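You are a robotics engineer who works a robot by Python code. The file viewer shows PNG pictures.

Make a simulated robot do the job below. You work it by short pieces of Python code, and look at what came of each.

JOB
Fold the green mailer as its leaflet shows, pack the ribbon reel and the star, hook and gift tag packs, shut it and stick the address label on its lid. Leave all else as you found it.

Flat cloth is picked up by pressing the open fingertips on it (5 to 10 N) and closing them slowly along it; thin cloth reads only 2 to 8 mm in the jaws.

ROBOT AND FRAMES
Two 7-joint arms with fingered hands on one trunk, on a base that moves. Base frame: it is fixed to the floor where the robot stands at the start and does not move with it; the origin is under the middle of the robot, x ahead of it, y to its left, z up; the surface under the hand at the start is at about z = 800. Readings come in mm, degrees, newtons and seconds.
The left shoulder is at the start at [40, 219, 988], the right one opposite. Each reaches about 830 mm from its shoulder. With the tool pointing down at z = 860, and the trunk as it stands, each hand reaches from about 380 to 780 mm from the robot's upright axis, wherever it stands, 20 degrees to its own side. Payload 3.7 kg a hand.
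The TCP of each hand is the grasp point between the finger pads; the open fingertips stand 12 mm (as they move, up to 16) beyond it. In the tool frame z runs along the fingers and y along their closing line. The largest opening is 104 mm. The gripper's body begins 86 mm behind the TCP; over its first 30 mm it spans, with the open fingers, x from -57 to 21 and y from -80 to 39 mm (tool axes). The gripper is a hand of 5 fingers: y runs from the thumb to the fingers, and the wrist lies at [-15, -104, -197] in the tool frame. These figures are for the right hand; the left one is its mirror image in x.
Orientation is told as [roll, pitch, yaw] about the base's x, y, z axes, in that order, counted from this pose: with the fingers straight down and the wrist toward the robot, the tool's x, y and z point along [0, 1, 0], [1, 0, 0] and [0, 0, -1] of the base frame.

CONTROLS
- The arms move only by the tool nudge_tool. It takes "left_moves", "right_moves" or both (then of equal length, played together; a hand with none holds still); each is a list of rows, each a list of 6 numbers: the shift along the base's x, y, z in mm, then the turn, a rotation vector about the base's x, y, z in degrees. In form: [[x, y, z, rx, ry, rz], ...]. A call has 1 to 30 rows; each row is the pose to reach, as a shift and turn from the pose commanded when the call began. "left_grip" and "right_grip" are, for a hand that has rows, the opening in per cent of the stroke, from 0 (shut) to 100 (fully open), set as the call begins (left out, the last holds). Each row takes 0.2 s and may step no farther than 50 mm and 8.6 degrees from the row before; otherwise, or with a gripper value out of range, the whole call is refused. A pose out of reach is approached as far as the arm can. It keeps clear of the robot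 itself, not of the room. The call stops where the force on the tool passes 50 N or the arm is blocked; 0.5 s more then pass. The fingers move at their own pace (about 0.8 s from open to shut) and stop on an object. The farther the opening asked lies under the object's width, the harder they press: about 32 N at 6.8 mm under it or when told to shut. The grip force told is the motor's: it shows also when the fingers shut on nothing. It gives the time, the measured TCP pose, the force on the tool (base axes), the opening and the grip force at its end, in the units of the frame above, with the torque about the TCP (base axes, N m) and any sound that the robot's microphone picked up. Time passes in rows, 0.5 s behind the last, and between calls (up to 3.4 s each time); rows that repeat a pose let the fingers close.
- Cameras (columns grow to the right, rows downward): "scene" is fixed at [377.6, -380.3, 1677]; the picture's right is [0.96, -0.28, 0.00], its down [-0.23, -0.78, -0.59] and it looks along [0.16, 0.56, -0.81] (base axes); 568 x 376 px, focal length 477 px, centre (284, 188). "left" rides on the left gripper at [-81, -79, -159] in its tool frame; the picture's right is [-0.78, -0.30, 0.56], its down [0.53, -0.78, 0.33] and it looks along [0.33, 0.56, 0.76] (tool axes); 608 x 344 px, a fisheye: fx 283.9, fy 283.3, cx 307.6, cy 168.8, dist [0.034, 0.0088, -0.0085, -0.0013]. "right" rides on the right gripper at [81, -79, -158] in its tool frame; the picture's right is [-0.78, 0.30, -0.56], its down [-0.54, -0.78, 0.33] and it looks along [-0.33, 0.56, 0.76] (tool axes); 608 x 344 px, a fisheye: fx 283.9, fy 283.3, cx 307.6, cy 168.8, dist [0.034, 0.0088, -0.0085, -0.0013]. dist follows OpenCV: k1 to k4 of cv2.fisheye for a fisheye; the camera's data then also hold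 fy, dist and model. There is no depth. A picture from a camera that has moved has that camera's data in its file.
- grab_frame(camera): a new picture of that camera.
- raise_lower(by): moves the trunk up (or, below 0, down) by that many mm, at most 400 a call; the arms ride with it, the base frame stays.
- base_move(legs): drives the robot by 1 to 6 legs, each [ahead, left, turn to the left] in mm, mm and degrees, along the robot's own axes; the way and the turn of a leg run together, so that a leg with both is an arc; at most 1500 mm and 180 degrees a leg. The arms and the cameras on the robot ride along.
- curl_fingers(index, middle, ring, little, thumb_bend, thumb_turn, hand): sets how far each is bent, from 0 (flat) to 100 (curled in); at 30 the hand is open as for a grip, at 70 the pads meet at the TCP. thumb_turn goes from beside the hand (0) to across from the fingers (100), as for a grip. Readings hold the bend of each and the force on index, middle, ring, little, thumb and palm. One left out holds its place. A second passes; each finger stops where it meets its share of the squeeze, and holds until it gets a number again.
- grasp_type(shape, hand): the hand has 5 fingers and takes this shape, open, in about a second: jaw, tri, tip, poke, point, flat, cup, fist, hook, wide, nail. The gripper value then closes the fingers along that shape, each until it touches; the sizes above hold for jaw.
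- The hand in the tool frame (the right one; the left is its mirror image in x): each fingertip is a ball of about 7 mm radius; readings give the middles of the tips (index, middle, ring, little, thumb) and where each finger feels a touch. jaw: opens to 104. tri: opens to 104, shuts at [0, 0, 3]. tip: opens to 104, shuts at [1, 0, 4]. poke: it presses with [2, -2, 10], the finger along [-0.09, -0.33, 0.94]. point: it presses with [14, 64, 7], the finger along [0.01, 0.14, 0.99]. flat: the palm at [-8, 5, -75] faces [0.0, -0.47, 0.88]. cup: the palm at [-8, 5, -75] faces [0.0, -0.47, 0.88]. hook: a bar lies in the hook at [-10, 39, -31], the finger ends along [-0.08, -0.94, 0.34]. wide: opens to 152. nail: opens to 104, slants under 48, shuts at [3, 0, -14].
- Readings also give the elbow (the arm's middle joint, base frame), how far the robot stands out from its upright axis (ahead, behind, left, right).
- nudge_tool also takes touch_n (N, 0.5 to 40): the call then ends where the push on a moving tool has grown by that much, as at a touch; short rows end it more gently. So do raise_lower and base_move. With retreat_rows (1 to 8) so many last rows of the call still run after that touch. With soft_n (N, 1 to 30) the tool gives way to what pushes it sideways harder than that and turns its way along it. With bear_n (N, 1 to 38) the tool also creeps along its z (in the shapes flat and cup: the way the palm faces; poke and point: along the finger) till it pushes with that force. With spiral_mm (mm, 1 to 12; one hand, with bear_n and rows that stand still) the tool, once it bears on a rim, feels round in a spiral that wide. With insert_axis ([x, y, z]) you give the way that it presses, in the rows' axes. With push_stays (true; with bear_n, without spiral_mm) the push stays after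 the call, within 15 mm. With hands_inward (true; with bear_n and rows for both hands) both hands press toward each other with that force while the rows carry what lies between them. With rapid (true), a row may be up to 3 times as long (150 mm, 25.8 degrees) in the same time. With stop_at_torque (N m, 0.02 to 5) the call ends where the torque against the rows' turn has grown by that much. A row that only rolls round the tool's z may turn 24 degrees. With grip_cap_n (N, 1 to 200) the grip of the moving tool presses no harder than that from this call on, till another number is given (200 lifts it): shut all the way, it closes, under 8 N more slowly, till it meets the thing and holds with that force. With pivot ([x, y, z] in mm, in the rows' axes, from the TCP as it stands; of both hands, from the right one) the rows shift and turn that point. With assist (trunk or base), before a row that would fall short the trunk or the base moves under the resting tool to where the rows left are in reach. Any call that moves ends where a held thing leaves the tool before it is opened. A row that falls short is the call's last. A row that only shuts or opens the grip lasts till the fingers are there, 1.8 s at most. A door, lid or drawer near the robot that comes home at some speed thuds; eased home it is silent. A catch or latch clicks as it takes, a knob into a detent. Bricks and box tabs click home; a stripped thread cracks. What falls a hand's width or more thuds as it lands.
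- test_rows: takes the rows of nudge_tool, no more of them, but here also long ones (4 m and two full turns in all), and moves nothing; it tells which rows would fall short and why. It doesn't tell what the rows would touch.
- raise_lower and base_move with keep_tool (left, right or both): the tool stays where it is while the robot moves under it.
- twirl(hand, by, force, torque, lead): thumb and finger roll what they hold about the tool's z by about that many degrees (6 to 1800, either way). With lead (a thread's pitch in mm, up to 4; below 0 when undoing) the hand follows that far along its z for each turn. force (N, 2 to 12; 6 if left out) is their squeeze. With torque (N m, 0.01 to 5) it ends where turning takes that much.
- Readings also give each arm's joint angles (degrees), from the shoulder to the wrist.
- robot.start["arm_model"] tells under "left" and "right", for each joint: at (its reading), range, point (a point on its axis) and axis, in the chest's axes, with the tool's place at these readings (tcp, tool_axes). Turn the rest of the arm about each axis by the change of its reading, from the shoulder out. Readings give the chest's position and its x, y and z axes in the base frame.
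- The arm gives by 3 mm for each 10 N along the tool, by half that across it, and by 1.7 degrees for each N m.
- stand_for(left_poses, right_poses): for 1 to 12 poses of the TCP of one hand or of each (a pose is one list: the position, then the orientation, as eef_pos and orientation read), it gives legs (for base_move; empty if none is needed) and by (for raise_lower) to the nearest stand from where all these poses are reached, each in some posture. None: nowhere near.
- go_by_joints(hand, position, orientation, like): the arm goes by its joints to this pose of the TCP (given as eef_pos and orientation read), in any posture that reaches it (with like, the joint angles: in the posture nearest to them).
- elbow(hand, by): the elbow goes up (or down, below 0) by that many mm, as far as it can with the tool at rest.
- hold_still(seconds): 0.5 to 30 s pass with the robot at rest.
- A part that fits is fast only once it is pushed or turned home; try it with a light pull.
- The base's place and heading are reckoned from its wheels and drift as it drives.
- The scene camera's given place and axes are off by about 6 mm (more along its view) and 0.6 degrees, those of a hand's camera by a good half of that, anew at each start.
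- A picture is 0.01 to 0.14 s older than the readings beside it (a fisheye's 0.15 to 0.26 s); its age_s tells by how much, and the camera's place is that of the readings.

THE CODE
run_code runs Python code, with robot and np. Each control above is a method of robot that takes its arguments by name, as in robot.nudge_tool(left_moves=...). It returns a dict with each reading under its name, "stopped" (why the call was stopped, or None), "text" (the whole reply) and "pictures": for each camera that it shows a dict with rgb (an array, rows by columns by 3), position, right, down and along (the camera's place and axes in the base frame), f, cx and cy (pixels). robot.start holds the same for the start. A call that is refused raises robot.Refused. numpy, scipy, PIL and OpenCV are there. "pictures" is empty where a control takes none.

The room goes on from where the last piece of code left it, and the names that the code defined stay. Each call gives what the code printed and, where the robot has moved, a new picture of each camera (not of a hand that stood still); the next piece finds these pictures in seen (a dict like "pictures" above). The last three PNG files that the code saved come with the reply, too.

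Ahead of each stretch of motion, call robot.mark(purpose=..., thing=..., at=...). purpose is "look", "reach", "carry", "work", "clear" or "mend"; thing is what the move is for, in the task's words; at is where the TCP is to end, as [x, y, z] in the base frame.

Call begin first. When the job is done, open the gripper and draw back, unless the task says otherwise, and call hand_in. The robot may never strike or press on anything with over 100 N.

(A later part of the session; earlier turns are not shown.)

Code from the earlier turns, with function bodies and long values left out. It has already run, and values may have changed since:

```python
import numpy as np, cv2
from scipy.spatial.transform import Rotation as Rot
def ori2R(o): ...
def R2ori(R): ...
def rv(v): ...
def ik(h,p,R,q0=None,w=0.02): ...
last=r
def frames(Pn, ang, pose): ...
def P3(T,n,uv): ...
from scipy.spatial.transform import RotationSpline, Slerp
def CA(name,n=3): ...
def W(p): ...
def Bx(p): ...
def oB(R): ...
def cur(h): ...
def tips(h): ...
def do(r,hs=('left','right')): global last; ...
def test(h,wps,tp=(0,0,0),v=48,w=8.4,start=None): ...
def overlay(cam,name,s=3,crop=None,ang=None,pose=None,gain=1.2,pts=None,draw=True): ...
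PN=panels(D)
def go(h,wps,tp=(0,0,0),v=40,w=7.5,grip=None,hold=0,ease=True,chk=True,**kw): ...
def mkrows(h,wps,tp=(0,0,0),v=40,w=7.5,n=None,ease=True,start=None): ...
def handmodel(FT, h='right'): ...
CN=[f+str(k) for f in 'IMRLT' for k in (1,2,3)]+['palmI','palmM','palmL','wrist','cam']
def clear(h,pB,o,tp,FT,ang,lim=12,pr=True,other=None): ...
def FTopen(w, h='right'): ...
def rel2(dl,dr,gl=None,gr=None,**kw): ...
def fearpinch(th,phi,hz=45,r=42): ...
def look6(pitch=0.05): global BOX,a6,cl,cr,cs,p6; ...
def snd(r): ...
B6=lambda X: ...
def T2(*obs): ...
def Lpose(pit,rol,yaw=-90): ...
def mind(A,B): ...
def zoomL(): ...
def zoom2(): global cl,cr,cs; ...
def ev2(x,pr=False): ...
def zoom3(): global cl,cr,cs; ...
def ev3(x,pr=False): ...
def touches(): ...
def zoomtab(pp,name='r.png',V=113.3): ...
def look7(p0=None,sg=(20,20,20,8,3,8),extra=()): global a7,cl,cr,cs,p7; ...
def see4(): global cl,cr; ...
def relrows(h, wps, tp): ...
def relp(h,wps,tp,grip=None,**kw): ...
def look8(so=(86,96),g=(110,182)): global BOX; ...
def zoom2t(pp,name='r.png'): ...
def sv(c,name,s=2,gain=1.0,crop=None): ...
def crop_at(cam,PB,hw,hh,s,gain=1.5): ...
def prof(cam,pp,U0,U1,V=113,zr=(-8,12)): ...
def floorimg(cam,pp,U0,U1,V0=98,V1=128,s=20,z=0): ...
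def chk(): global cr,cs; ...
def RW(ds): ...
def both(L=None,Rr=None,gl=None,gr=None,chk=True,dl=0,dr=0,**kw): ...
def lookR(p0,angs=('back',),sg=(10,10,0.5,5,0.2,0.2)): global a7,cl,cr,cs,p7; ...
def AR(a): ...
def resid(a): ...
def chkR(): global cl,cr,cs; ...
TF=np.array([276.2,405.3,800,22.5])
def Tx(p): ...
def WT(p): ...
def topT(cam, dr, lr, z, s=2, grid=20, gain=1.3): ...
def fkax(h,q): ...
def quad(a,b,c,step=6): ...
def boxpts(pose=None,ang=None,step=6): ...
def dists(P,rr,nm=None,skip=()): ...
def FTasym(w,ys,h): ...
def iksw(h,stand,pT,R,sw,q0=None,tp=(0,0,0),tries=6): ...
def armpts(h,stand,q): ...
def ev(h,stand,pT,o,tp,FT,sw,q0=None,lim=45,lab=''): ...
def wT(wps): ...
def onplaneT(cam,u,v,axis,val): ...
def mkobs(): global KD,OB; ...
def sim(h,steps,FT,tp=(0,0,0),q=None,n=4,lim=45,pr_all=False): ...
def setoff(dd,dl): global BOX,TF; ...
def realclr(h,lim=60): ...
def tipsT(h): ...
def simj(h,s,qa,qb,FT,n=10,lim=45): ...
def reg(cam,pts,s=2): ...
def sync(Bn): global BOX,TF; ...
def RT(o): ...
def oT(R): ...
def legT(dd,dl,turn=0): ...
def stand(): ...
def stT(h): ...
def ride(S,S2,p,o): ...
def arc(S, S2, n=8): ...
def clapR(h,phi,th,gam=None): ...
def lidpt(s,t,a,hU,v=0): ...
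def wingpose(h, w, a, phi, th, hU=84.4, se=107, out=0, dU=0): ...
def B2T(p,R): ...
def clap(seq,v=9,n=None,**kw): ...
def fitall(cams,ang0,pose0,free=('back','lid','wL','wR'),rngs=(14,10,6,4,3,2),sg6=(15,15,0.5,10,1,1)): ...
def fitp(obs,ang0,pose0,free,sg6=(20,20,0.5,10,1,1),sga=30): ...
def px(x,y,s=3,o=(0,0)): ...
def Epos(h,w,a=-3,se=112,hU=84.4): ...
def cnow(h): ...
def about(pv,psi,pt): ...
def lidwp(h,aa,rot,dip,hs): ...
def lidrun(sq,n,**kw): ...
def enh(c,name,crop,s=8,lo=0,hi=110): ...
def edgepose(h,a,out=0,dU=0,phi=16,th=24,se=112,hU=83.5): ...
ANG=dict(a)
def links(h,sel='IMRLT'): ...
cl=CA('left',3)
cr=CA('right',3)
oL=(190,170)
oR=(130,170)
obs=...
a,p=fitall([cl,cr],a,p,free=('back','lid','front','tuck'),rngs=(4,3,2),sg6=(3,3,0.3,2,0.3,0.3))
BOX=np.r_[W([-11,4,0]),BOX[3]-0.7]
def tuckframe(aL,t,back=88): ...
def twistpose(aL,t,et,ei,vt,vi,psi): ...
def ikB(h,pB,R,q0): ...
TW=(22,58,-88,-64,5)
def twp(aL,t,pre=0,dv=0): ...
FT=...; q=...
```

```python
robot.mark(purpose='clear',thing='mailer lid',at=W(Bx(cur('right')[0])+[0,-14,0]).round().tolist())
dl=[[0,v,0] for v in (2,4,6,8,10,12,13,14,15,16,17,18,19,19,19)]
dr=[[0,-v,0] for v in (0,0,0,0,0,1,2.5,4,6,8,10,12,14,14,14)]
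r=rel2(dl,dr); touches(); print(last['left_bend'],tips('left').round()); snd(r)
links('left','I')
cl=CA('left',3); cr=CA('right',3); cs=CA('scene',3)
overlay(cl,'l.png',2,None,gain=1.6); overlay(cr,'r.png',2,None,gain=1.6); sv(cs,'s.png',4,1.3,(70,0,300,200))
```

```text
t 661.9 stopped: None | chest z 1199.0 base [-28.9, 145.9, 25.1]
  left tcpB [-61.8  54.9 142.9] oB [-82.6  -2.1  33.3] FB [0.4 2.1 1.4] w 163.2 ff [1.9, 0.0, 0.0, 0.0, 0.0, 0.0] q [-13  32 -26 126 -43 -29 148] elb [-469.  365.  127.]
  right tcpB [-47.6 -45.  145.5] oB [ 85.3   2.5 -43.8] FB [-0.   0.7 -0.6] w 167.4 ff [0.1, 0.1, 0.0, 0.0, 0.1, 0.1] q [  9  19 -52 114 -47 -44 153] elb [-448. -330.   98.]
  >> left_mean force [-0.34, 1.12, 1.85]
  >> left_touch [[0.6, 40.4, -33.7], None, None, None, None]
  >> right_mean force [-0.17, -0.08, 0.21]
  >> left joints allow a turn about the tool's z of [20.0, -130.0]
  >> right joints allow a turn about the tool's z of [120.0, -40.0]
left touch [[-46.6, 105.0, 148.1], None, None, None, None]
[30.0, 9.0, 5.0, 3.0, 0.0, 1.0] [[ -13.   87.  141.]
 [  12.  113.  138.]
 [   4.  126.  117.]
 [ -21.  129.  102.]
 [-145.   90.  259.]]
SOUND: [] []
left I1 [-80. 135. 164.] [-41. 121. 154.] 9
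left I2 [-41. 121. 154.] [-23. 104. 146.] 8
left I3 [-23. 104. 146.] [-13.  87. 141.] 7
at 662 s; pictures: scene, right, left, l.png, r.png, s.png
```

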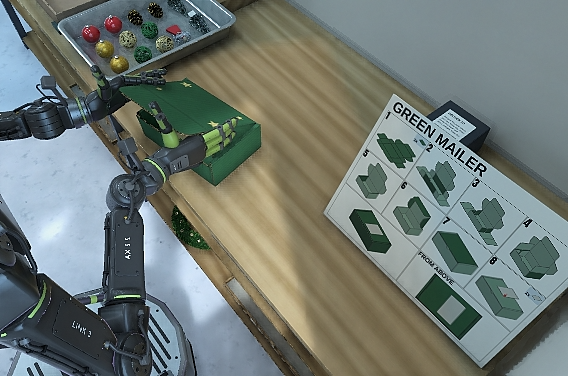

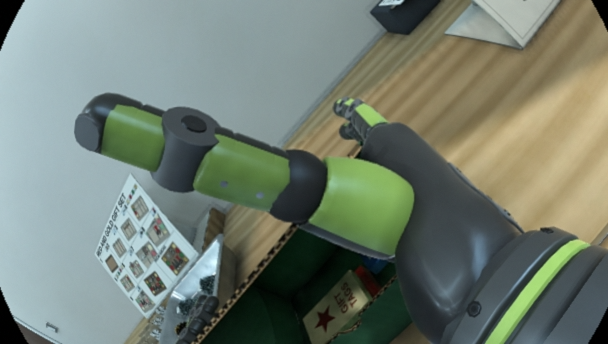

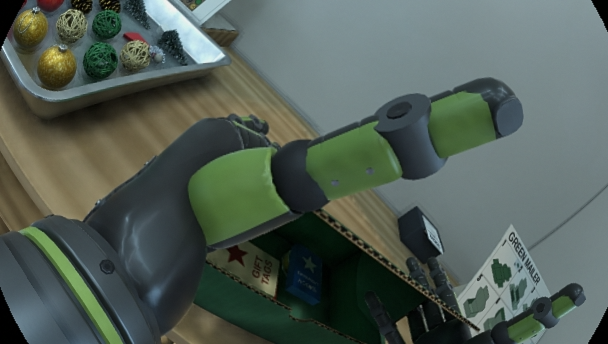

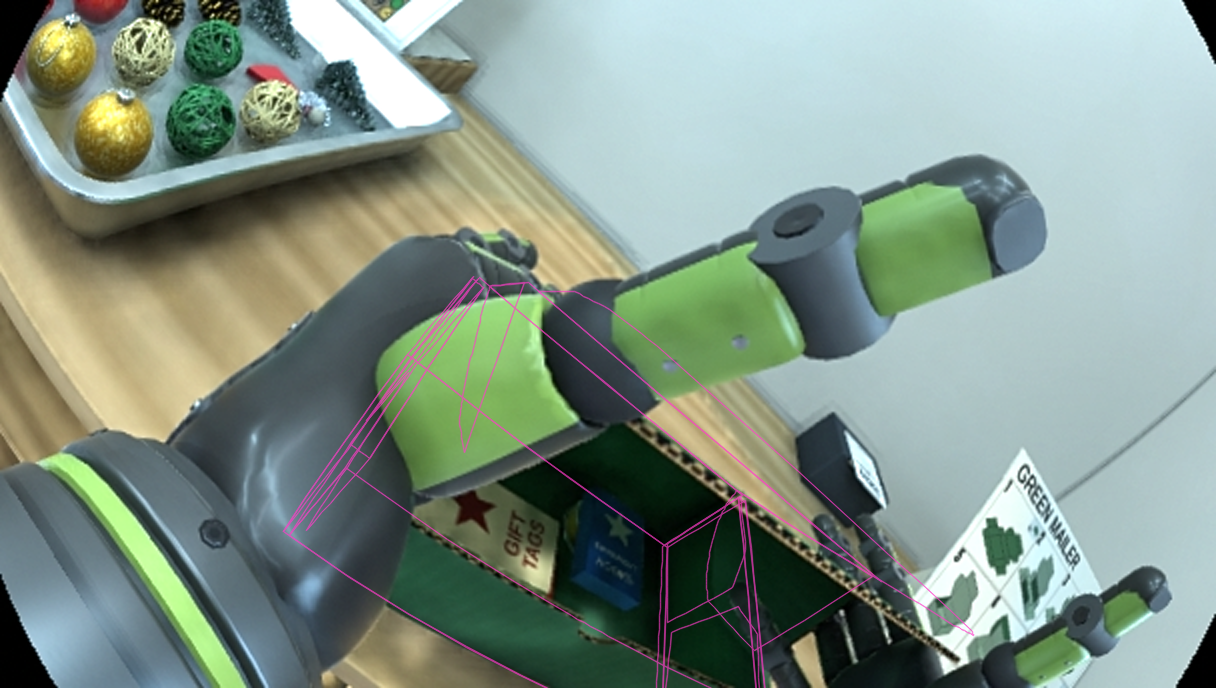

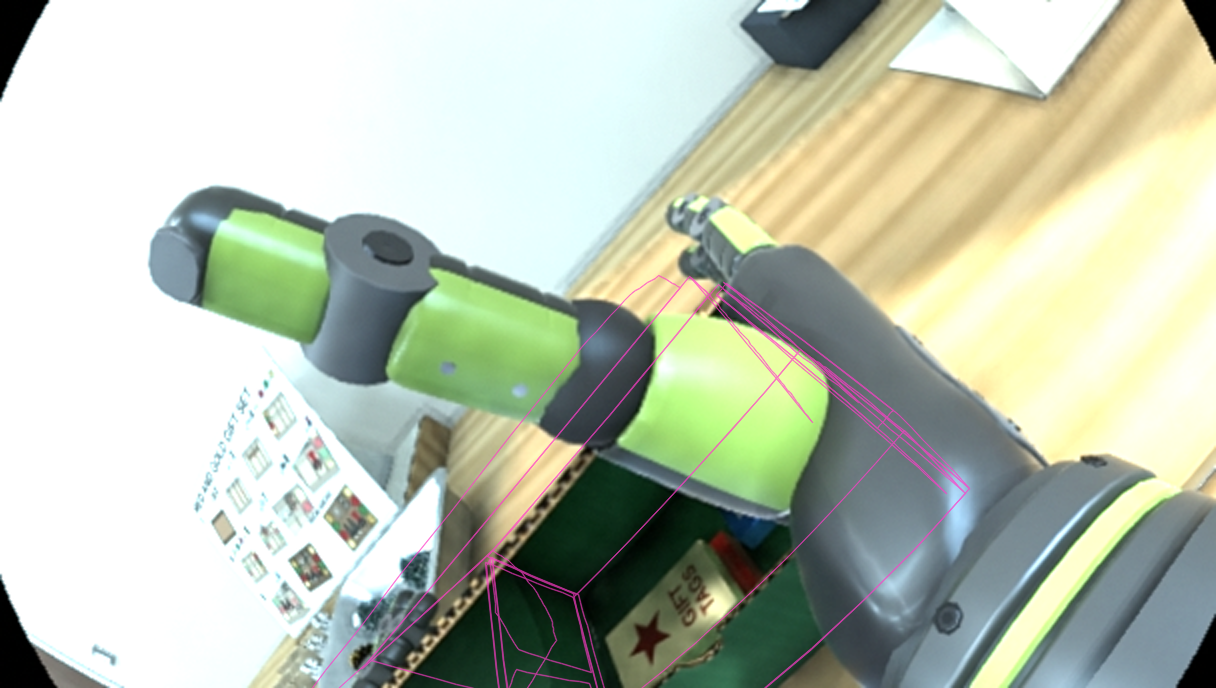

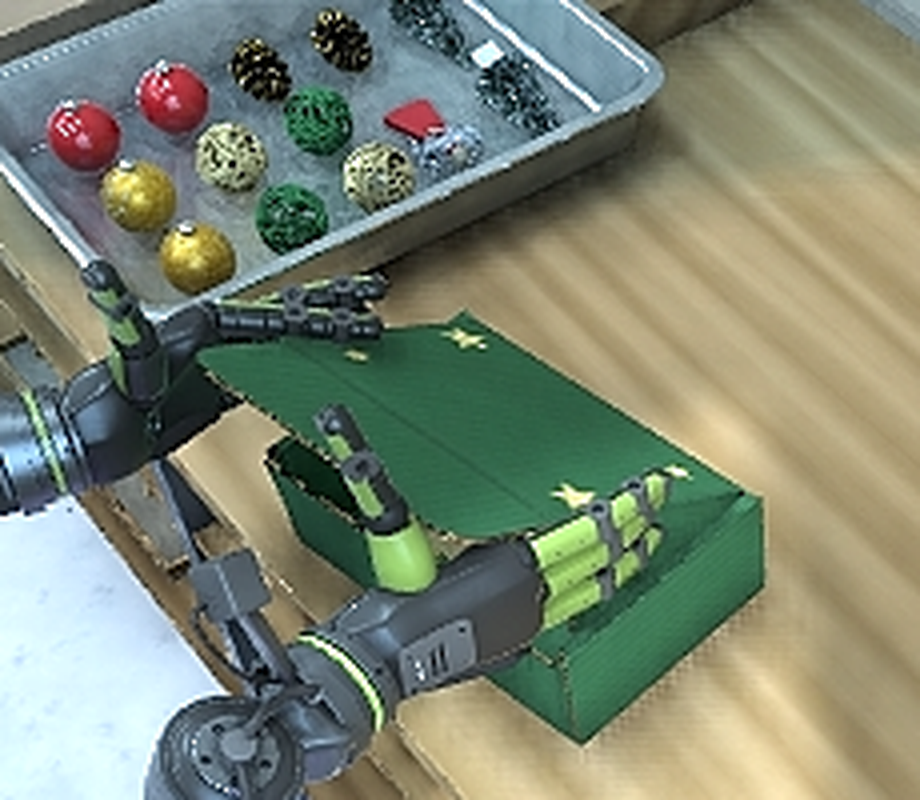

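```python
pR,RR_=cur('right'); pR=Bx(pR); o_=oB(RR_); FT=np.array(last['right_fingertips']); RB=ori2R(o_)
ang={'lid':67,'wR':96}
wps=[(pR+[-18,-3,0],o_),(pR+[-40,-12,0],o_),(pR+[-56,-45,6],o_),(pR+[-58,-100,18],R2ori(rv([0,8,0])@RB))]
clear('right',pR,o_,(0,0,0),FT,ang)
for w in wps: clear('right',w[0],w[1],(0,0,0),FT,ang)
pB,R,w_,FTw=twp(62,0,30,-62)
robot.mark(purpose='reach',thing='mailer tuck flap',at=W(pB).round().tolist())
r=go('right',wps,v=22); touches()
print(pB,R2ori(R),w_)
test('right',[(pB,R2ori(R))])
```

```text
[-48 -45 146] [ 85   2 -44] {'lid': (1, 'M1', 'out', [288, -120]), 'tuck': (-3, 'T1', 'in', [389, -89]), 'wR': (0, 'M1', 'out', [295, -107])}
[-66 -48 146] [ 85   2 -44] {'lid': (3, 'M2', 'out', [279, -120]), 'tuck': (4, 'palmI', 'in', [361, -127]), 'wR': (1, 'M2', 'out', [287, -105])}
[-88 -57 146] [ 85   2 -44] {'lid': (10, 'M3', 'out', [275, -126]), 'wR': (8, 'M3', 'out', [279, -104])}
[-104  -90  152] [ 85   2 -44] {}
[-106 -145  164] [ 80   8 -44] {}
Traceback (most recent call last):
  File "code410", line 8, in <module>
    r=go('right',wps,v=22); touches()
  File "code33", line 6, in go
    rows=mkrows(h,wps,tp,v,w,ease=ease)
  File "code58", line 8, in mkrows
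    return _mk(h,wps,tp,v,w,n,ease,cmd_start(h) if start is None else start)
  File "code11", line 24, in mkrows
    Rs.append(Rs[-1] if o is None else RB(o)); Ps.append(W(p))
                                       ~~^^^
TypeError: 'numpy.ndarray' object is not callable
at 662 s; pictures: none, as the robot has not moved
```

```python
import linecache
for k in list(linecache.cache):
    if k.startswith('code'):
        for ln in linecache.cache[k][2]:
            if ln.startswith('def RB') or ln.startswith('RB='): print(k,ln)
def RB(o): return rv([0,0,BOX[3]])@(ori2R(o) if np.ndim(o)==1 else np.asarray(o))
rows=mkrows('right',wps,v=22); print(rows.round(0))
r=go('right',wps,v=22); touches()
print(pB,R2ori(R),w_)
test('right',[(pB,R2ori(R))])
```

```text
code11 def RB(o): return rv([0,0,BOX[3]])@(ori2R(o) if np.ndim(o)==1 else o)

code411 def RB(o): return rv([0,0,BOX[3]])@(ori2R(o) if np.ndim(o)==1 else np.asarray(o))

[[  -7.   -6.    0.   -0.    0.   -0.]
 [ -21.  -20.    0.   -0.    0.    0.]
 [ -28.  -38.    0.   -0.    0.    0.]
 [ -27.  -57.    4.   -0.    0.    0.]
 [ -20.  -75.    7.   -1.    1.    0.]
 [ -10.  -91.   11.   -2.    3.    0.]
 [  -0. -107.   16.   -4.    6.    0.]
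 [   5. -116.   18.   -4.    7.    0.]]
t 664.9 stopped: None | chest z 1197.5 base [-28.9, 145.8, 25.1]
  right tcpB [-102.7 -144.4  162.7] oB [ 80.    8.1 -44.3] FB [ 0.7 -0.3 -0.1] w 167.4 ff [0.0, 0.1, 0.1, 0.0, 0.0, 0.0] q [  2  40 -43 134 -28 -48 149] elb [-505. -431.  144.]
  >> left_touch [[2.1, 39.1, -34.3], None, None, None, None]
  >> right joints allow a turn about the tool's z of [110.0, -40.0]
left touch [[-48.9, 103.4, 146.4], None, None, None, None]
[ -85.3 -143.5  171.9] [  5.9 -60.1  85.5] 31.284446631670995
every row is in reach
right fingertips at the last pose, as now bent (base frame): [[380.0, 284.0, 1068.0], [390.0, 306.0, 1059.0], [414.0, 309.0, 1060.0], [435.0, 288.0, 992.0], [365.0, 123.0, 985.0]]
at 665 s; pictures: scene, right
```

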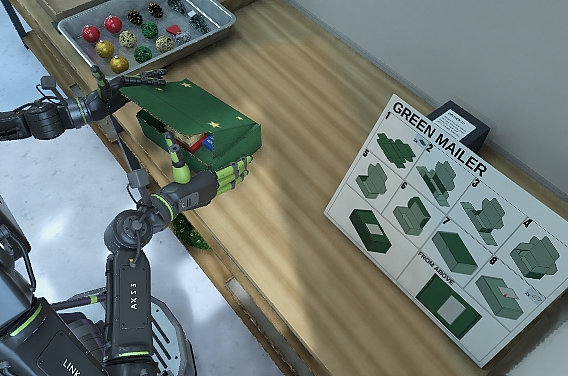

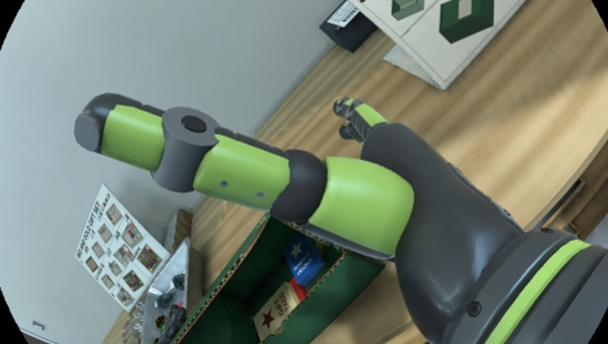

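```python
pB,R,w_,FTw=twp(55,0,30,-64)
p0,R0_=cur('right'); p0=Bx(p0); Ra=ori2R(oB(R0_)); sl=Slerp([0,1],Rot.from_matrix([Ra,R]))
wps=[(p0+[2,-8,4],sl(0.15).as_matrix()),((p0+pB)/2+[0,-8,0],sl(0.55).as_matrix()),(pB,R)]
for w1 in wps: clear('right',w1[0],w1[1],(0,0,0),FTw,{'lid':60,'wR':96})
clear('right',wps[0][0],wps[0][1],(0,0,0),np.array(last['right_fingertips']),{'lid':60,'wR':96})
rowsR=mkrows('right',wps,v=30,w=7.5); n=len(rowsR); print(n)
rowsL=RW([np.array([11,0,17.4])*min(1,k/8) for k in range(1,n+1)])
robot.mark(purpose='reach',thing='mailer tuck flap',at=W(pB).round().tolist())
r=both(rowsL,rowsR,gr=21,dr=1); touches()
print(np.array(last['right_fingertips']).round(), FTw.round())
cl=CA('left',3); cr=CA('right',3); cs=CA('scene',3)
ANG.update(lid=57,wL=92,wR=96)
overlay(cl,'l.png',2,None,gain=1.4); overlay(cr,'r.png',2,None,gain=1.4); sv(cs,'s.png',4,1.3,(70,0,300,200))
```

```text
[-101 -152  167]  {}
[ -88 -153  177]  {}
[ -72 -145  191]  {}
[-101 -152  167]  {}
16
t 669.5 stopped: None | chest z 1198.9 base [-28.9, 145.8, 25.1]
  left tcpB [-50.1  56.2 160. ] oB [-82.7  -1.9  33.5] FB [0.8 0.5 1.2] w 162.5 ff [0.3, 0.1, 0.0, 0.1, 0.0, 0.0] q [-10  35 -26 128 -38 -33 146] elb [-448.  373.  133.]
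  right tcpB [ -73.6 -146.2  192.1] oB [ 19.8 -58.9  73.3] FB [-0.3 -0.8 -0.2] w 30.4 ff [0.0, 0.0, 0.1, 0.0, 0.0, 0.0] q [ 33  27 -24  77 -49  81 108] elb [-347. -396.  167.]
  >> left joints allow a turn about the tool's z of [20.0, -130.0]
  >> right joints allow a turn about the tool's z of [60.0, -290.0]
[[  6.  23.   4.]
 [-11.  22.   4.]
 [-28.  23.   0.]
 [-43.  26. -12.]
 [  0. -25.   3.]] [[  6.  23.   7.]
 [-11.  23.   8.]
 [-28.  24.   3.]
 [-43.  24. -11.]
 [  0. -24.   6.]]
at 669 s; pictures: scene, right, left, l.png, r.png, s.png
```

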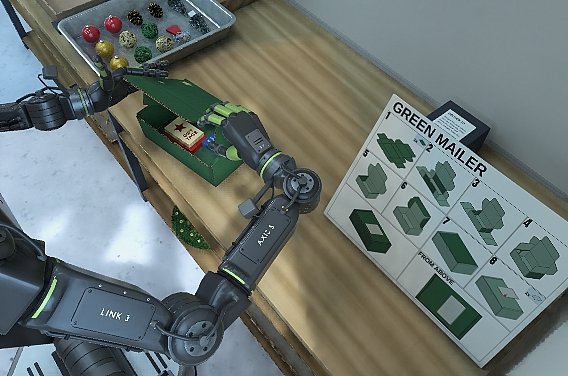

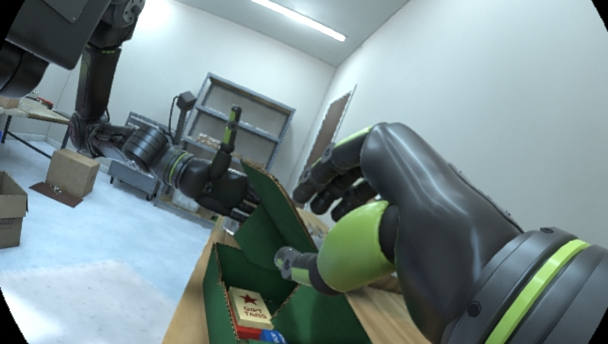

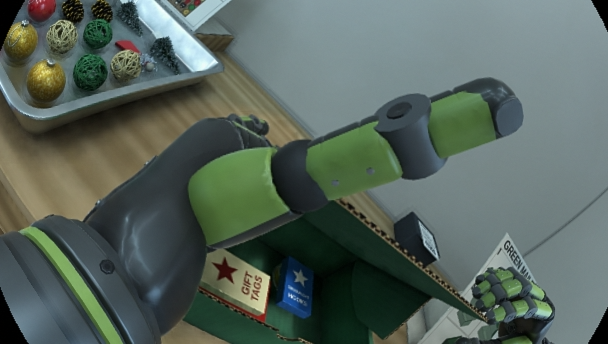

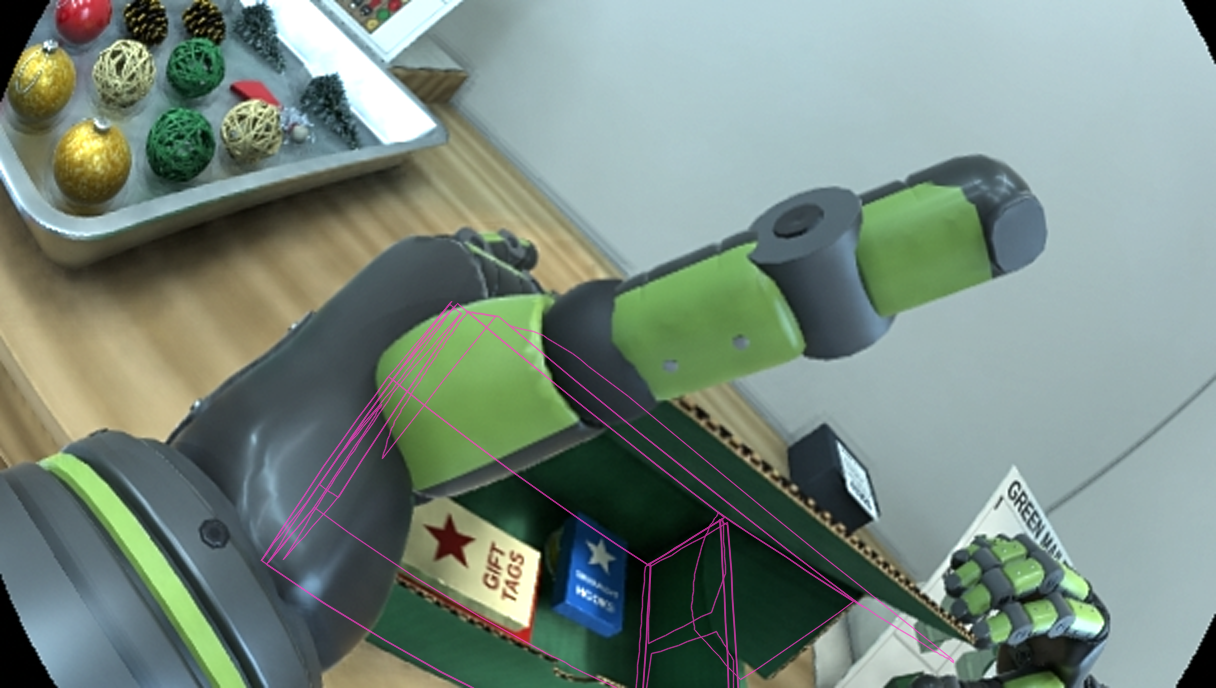

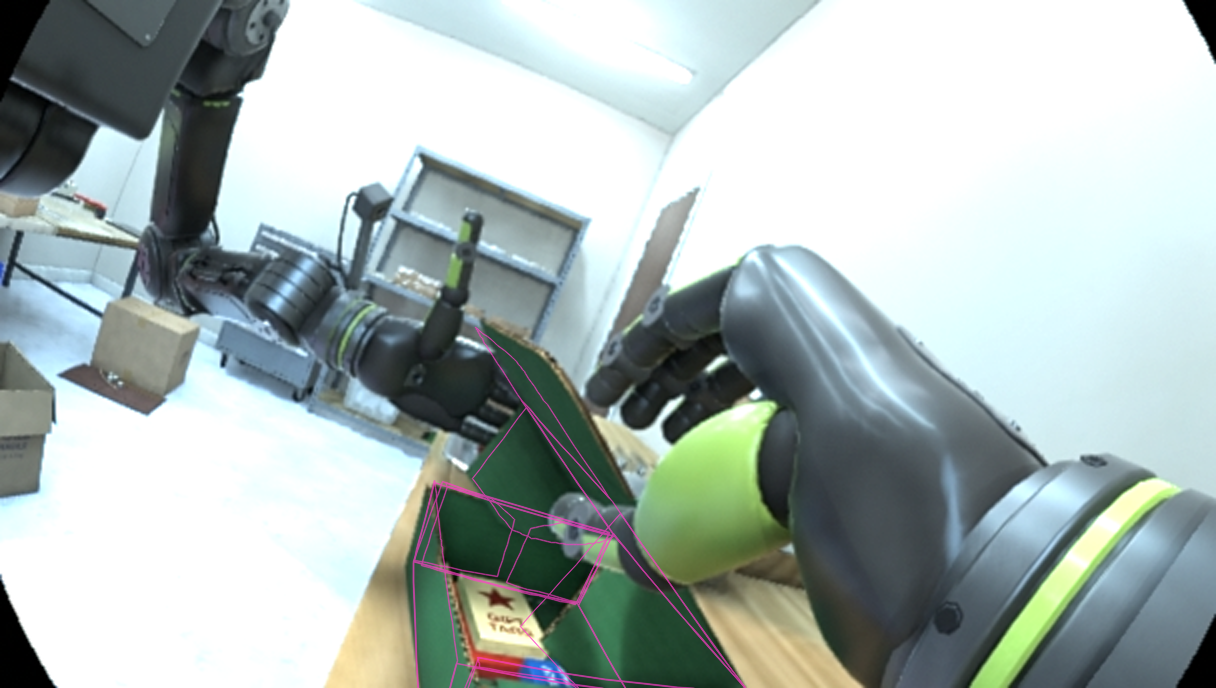

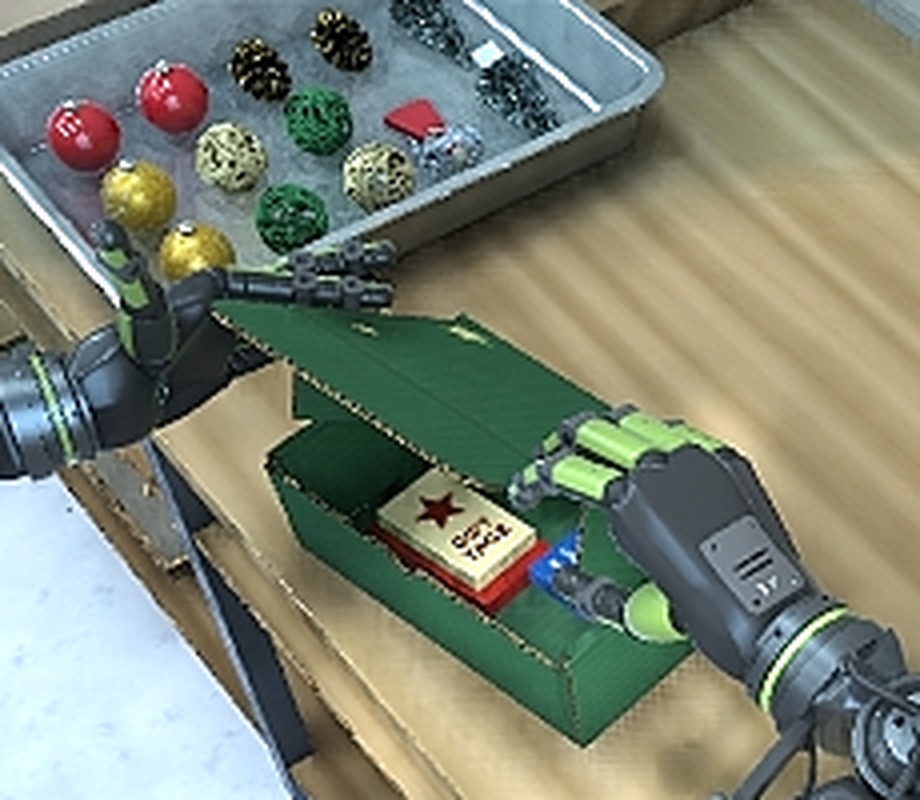

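```python
a,p=fitall([cl,cr],{**ANG,'lid':54},np.r_[W([-3,0,0]),BOX[3],0,0],free=('back','lid','front','wL','wR'),rngs=(10,7,5,3,2),sg6=(8,8,0.5,4,0.5,0.5))
overlay(cl,'l.png',4,(190,170,520,344),ang=a,pose=p,gain=1.7); overlay(cr,'r.png',5,(190,140,400,344),ang=a,pose=p,gain=1.5)
print(tips('right').round())
```

```text
n [26, 19] med 0.25 [385.  440.  796.6  36.1  -0.1   0.9] {'back': 86.3, 'lid': 55.8, 'front': 89.8, 'wL': 92.0, 'wR': 96.0}
dpose [-4.9 11.7 -6.4] 3.66 tilt [-0.1  0.9]
[[ -77. -131.  211.]
 [ -60. -132.  207.]
 [ -42. -134.  207.]
 [ -27. -143.  213.]
 [ -78. -156.  169.]]
at 669 s; pictures: l.png, r.png
```

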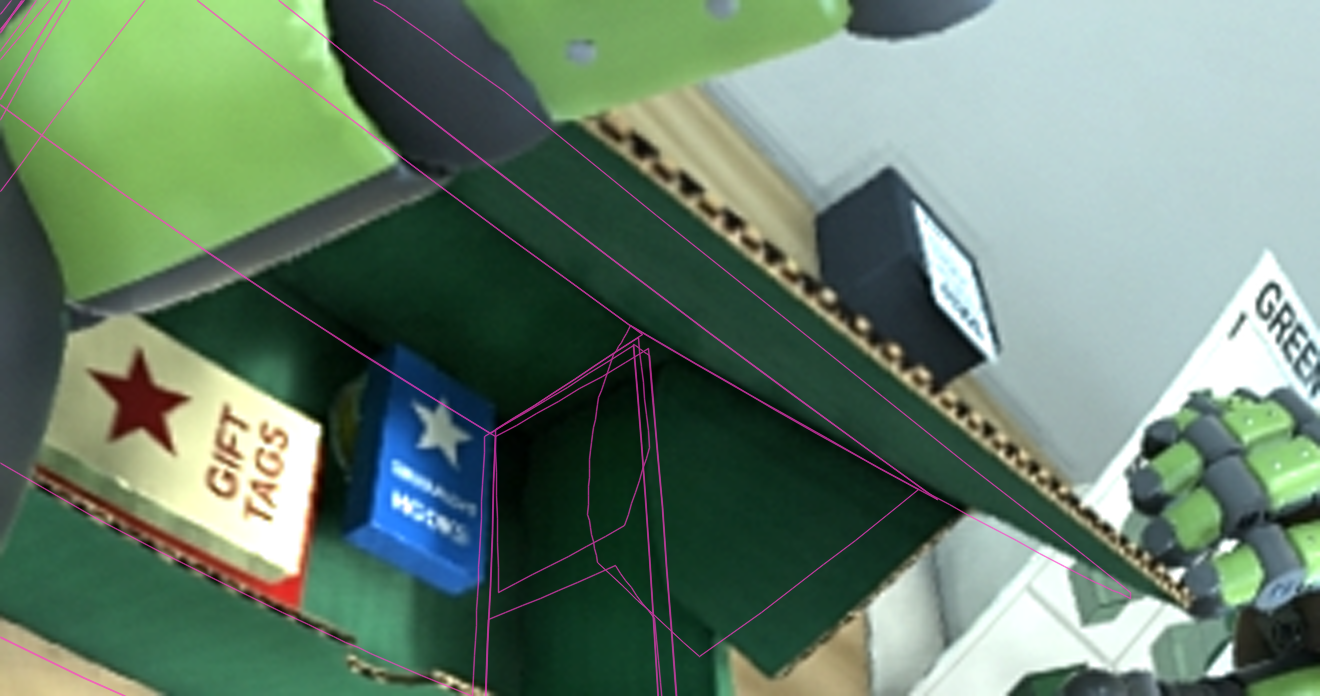

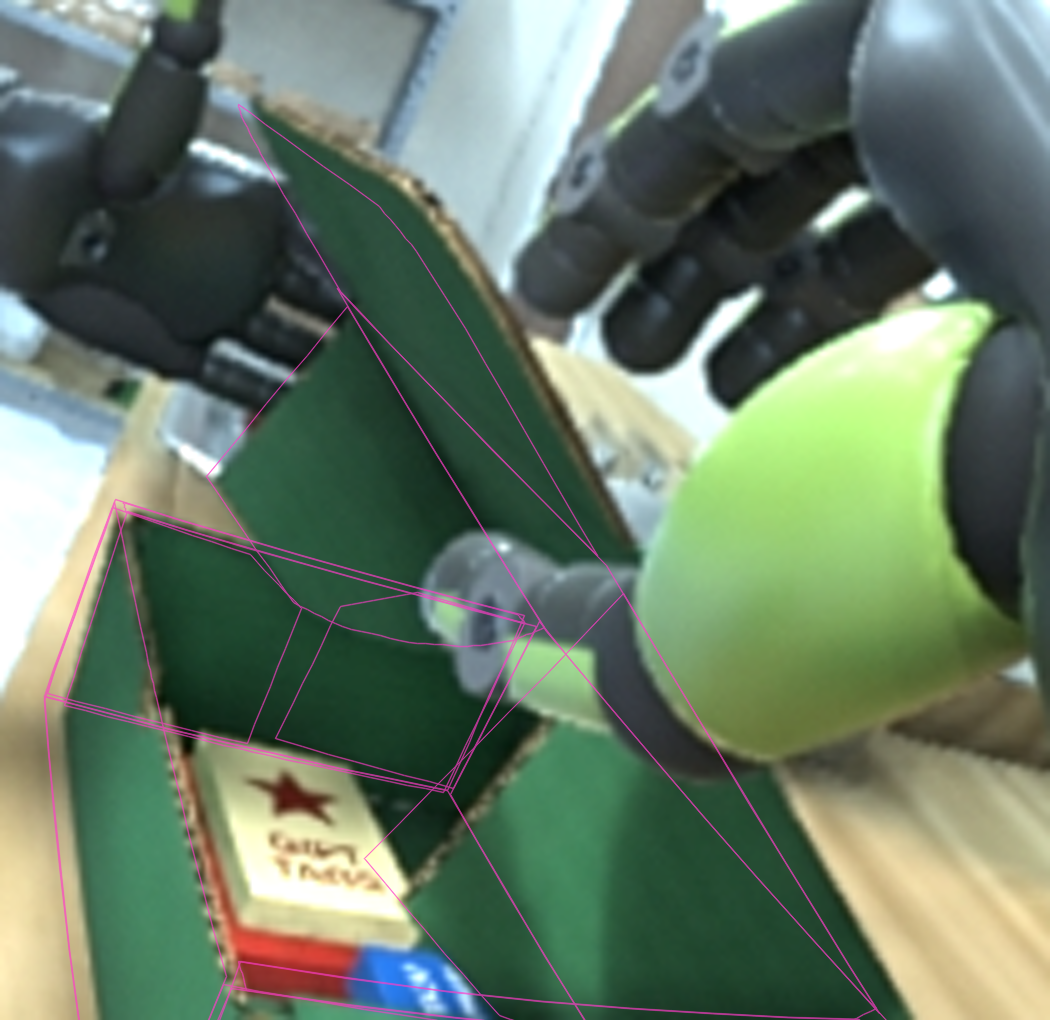

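```python
oL=(190,170); oR=(190,140)
obs=[(cl,'wR',(299.8,-109.8),px(968,512,4,oL)),(cl,'wR',(276.8,-177.6),px(773,678,4,oL)),(cl,'wR',(156.8,-109.8),px(668,362,4,oL)),
(cl,'base',(77.8,-111),px(525,455,4,oL)),(cl,'front',(-154.6,12),px(355,640,4,oL)),
(cr,'wR',(276.8,-177.6),px(405,900,5,oR)),(cr,'wL',(276.8,177.6),px(215,480,5,oR)),(cr,'wL',(299.8,109.8),px(352,308,5,oR)),
(cr,'front',(-154.6,113),px(130,516,5,oR)),(cr,'base',(-80,120),px(66,705,5,oR)),(cr,'tuck',(378,-85),px(398,187,5,oR)),(cr,'tuck',(378,85),px(252,100,5,oR))]
a,p=fitp(obs,{**ANG,'lid':54},np.r_[BOX,0,0],['lid','back','front','wL','wR','tuck'],sg6=(20,20,1,10,0.5,0.5))
overlay(cl,'l.png',4,(190,170,520,344),ang=a,pose=p,gain=1.7); overlay(cr,'r.png',5,(190,140,400,344),ang=a,pose=p,gain=1.5)
```

```text
dpose [-2.  -6.4 -1.1] 2.49 tilt [0.4 0.2] {'lid': 54.1, 'back': 88.5, 'front': 86.5, 'wL': 87.7, 'wR': 89.1, 'tuck': 0.7} res [ 0.3 -1.3 -0.5  1.1  2.6 -3.8 -0.  -3.4  0.4 -0.3 -2.   0.7  0.9 -0.2  3.2  0.1 -0.9 -0.6 -2.1  1.2 -0.3 -0.5 -0.  -0.1]
at 669 s; pictures: l.png, r.png
```

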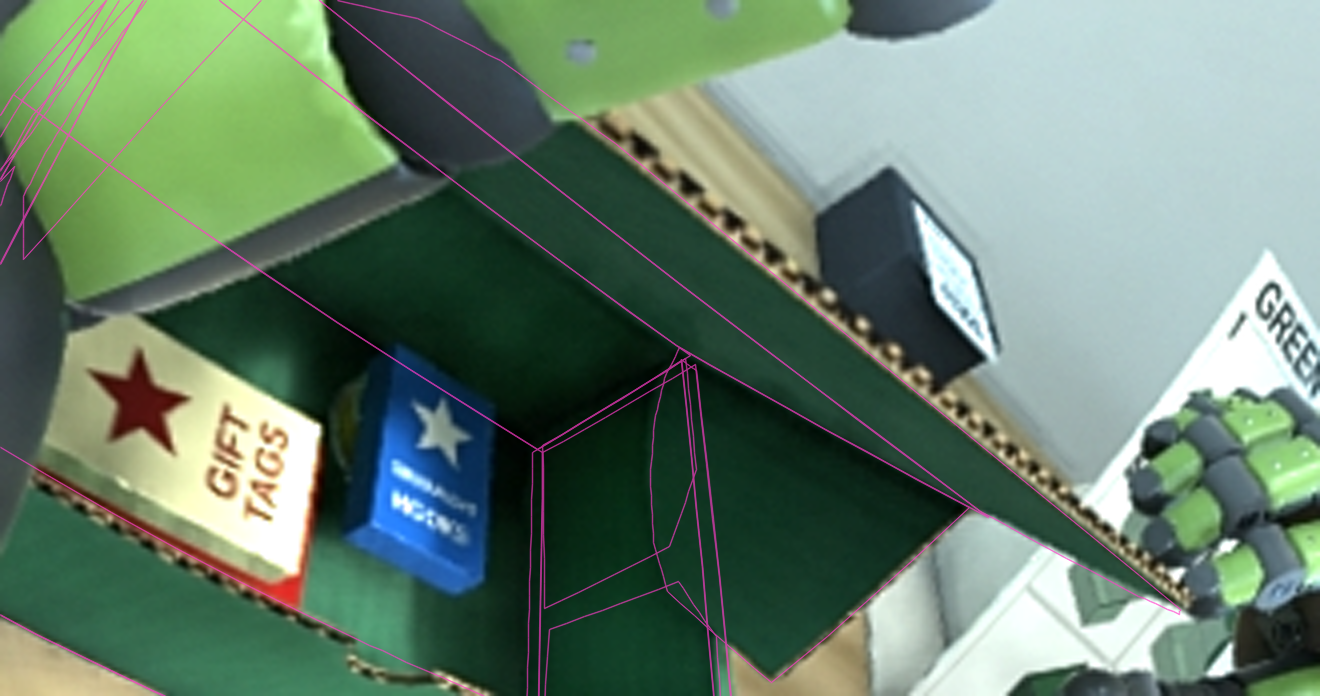

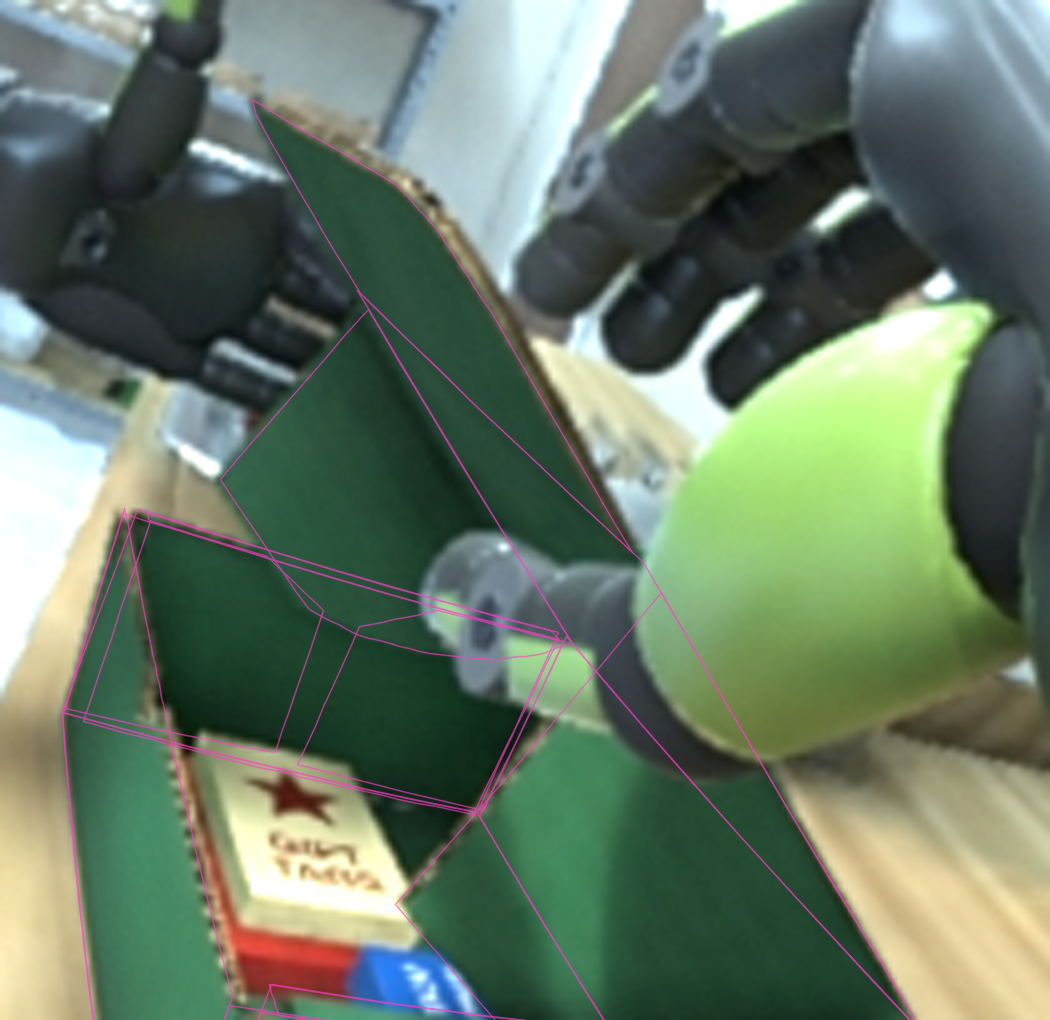

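```python
BOX=np.r_[p[0],p[1],802.3,p[3]]; ANG.update(back=88.3,lid=54,front=86,wL=90,wR=90,tuck=0)
FTr=np.array(last['right_fingertips'])
def twp(aL,t,pre=0,dv=0,TW=(21,58,-87,-64,5)):
    pB,R,w,FT=twistpose(aL,t,*TW); pB=pB+R@((FT[4]+FT[0])/2-(FTr[4]+FTr[0])/2)
    C,e,n=tuckframe(aL,t); M=C+40*e+1.5*n; Q=rv([0,pre,0])
    return M+Q@(pB-M)+[0,dv,0],Q@R
seq=[(52.3,0,30,-40),(52.3,0,28,-15),(52.3,0,20,0),(52.6,0,0,0),(53,15,0,0),(53.5,32,0,0)]
for s_ in seq:
    w1=twp(*s_); clear('right',w1[0],w1[1],(0,0,0),FTr,{'lid':s_[0]+1.7,'tuck':s_[1]})
robot.mark(purpose='work',thing='mailer tuck flap',at=W(twp(54,88)[0]).round().tolist())
r=go('right',[twp(*s_) for s_ in seq],v=12,w=5); touches(); snd(r)
cl=CA('left',3); cr=CA('right',3); cs=CA('scene',3)
ang={**ANG,'lid':55,'tuck':30}
overlay(cl,'l.png',2,None,gain=1.4,ang=ang); overlay(cr,'r.png',2,None,gain=1.3,ang=ang); sv(cs,'s.png',4,1.3,(70,0,300,200))
```

```text
[ -67 -118  197]  {'tuck': (9, 'I3', 'out', [358, -103])}
[-67 -93 197]  {'tuck': (8, 'T3', 'in', [334, -109])}
[-67 -78 197]  {'tuck': (2, 'T2', 'in', [334, -108])}
[-69 -78 198]  {'tuck': (-3, 'T2', 'in', [331, -108])}
[-76 -78 188]  {'tuck': (-3, 'T2', 'in', [331, -108])}
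[-81 -78 176]  {'tuck': (-3, 'T2', 'in', [331, -108])}
t 673.5 stopped: None | chest z 1199.0 base [-28.9, 145.8, 25.1]
  right tcpB [-81.1 -78.  176.7] oB [-69.  -33.6 146.1] FB [-1.   0.6 -0.3] w 33.2 ff [6.5, 0.1, 0.1, 0.1, 6.9, 0.0] q [ 30  18 -20  80 -59  90  52] elb [-359. -327.  142.]
  >> right_touch [[11.5, 21.8, 4.6], None, None, None, [-4.0, -26.8, -6.7]]
  >> right joints allow a turn about the tool's z of [310.0, -350.0]
right touch [[-101.8, -63.9, 178.4], None, None, None, [-62.4, -96.3, 167.0]]
SOUND: [] []
at 674 s; pictures: scene, right, l.png, r.png, s.png
```

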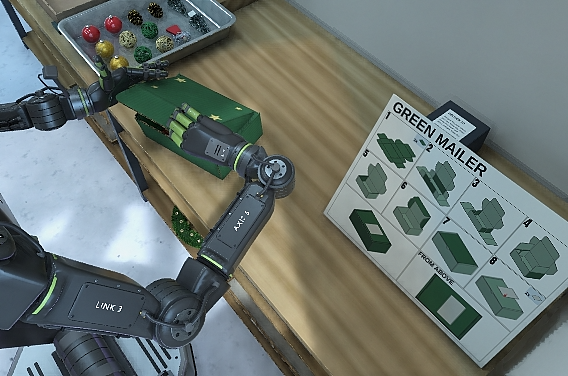

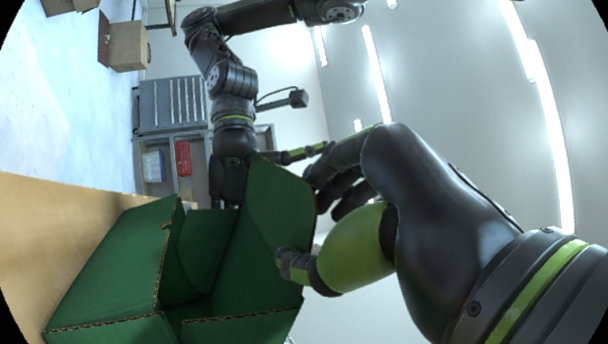

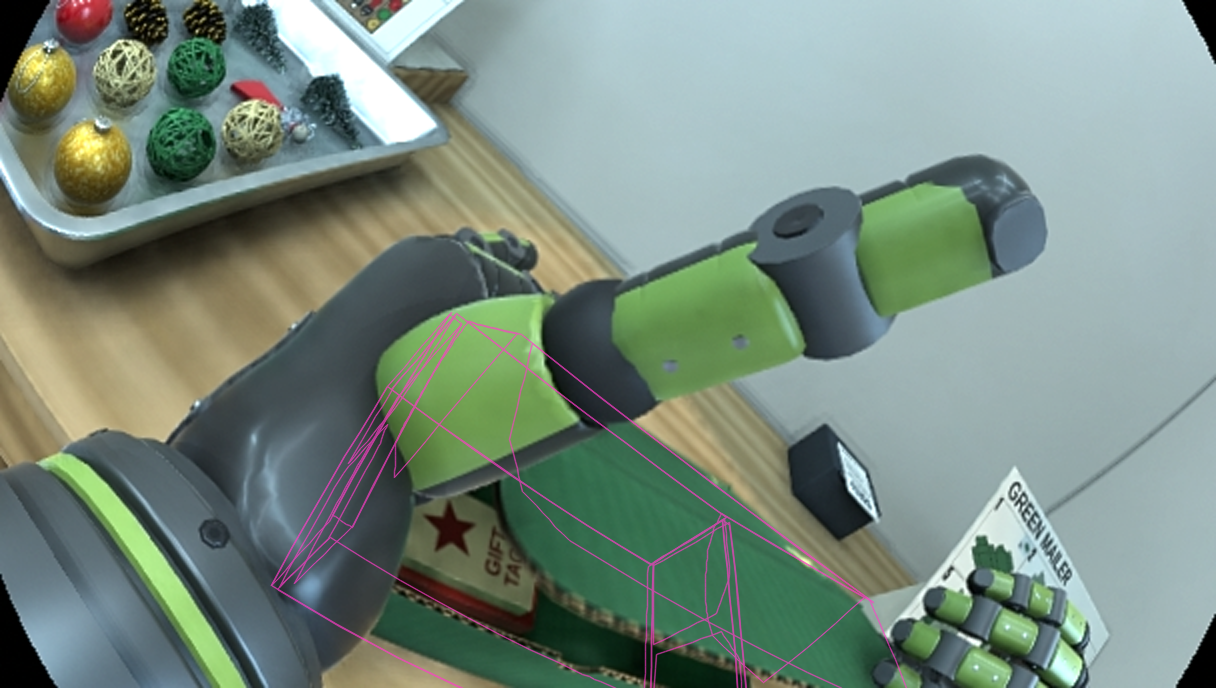

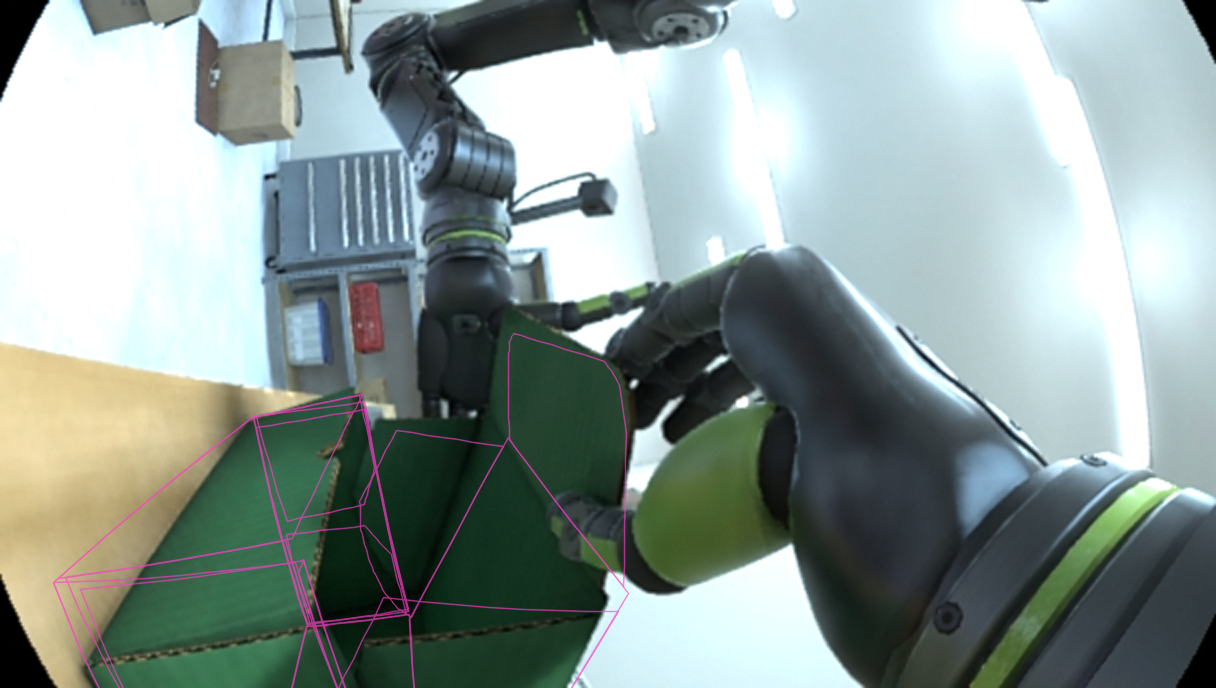

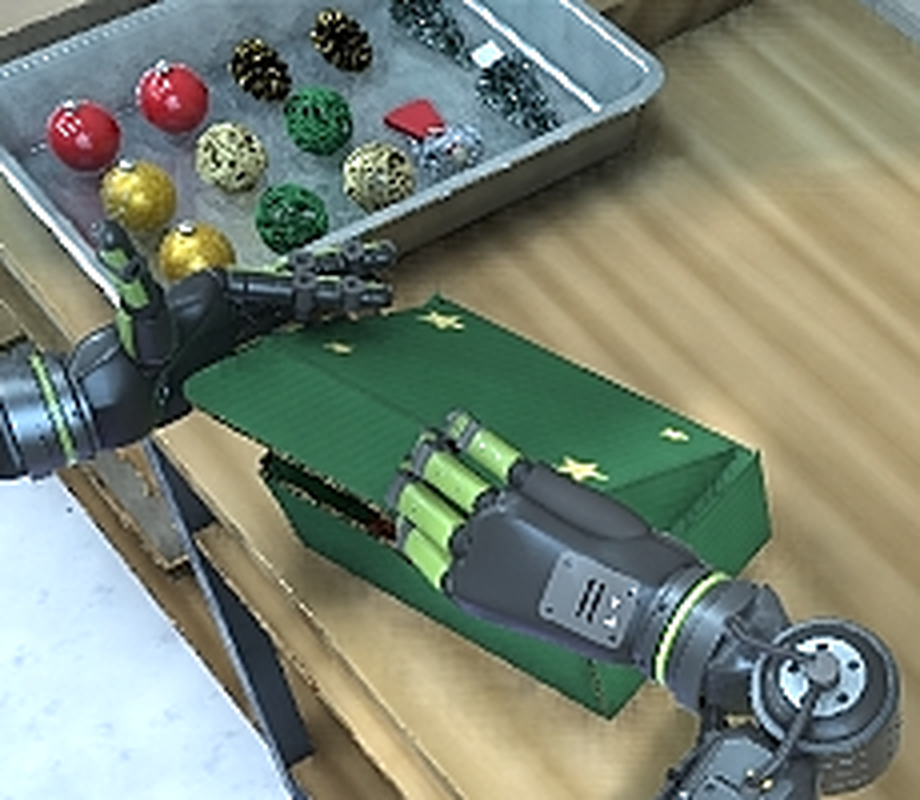

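```python
sv(cr,'r.png',5,1.6,(25,140,345,344)); sv(cl,'l.png',4,1.7,(180,190,480,344))
print(Bx(cr['position']),Bx(cl['position'])); print(tips('left').round()); links('left','IT')
```

```text
[-138.3 -259.6  117.7] [-192.5  144.3  260.5]
[[   3.   92.  159.]
 [  31.  120.  155.]
 [  24.  133.  134.]
 [  -1.  135.  116.]
 [-127.  104.  277.]]
left I1 [-60. 146. 181.] [-22. 129. 171.] 9
left I2 [-22. 129. 171.] [ -6. 111. 164.] 8
left I3 [ -6. 111. 164.] [  3.  92. 159.] 7
left T1 [-118.  127.  173.] [-125.  119.  223.] 15
left T2 [-125.  119.  223.] [-128.  113.  255.] 9
left T3 [-128.  113.  255.] [-127.  104.  277.] 7.5
at 674 s; pictures: r.png, l.png
```

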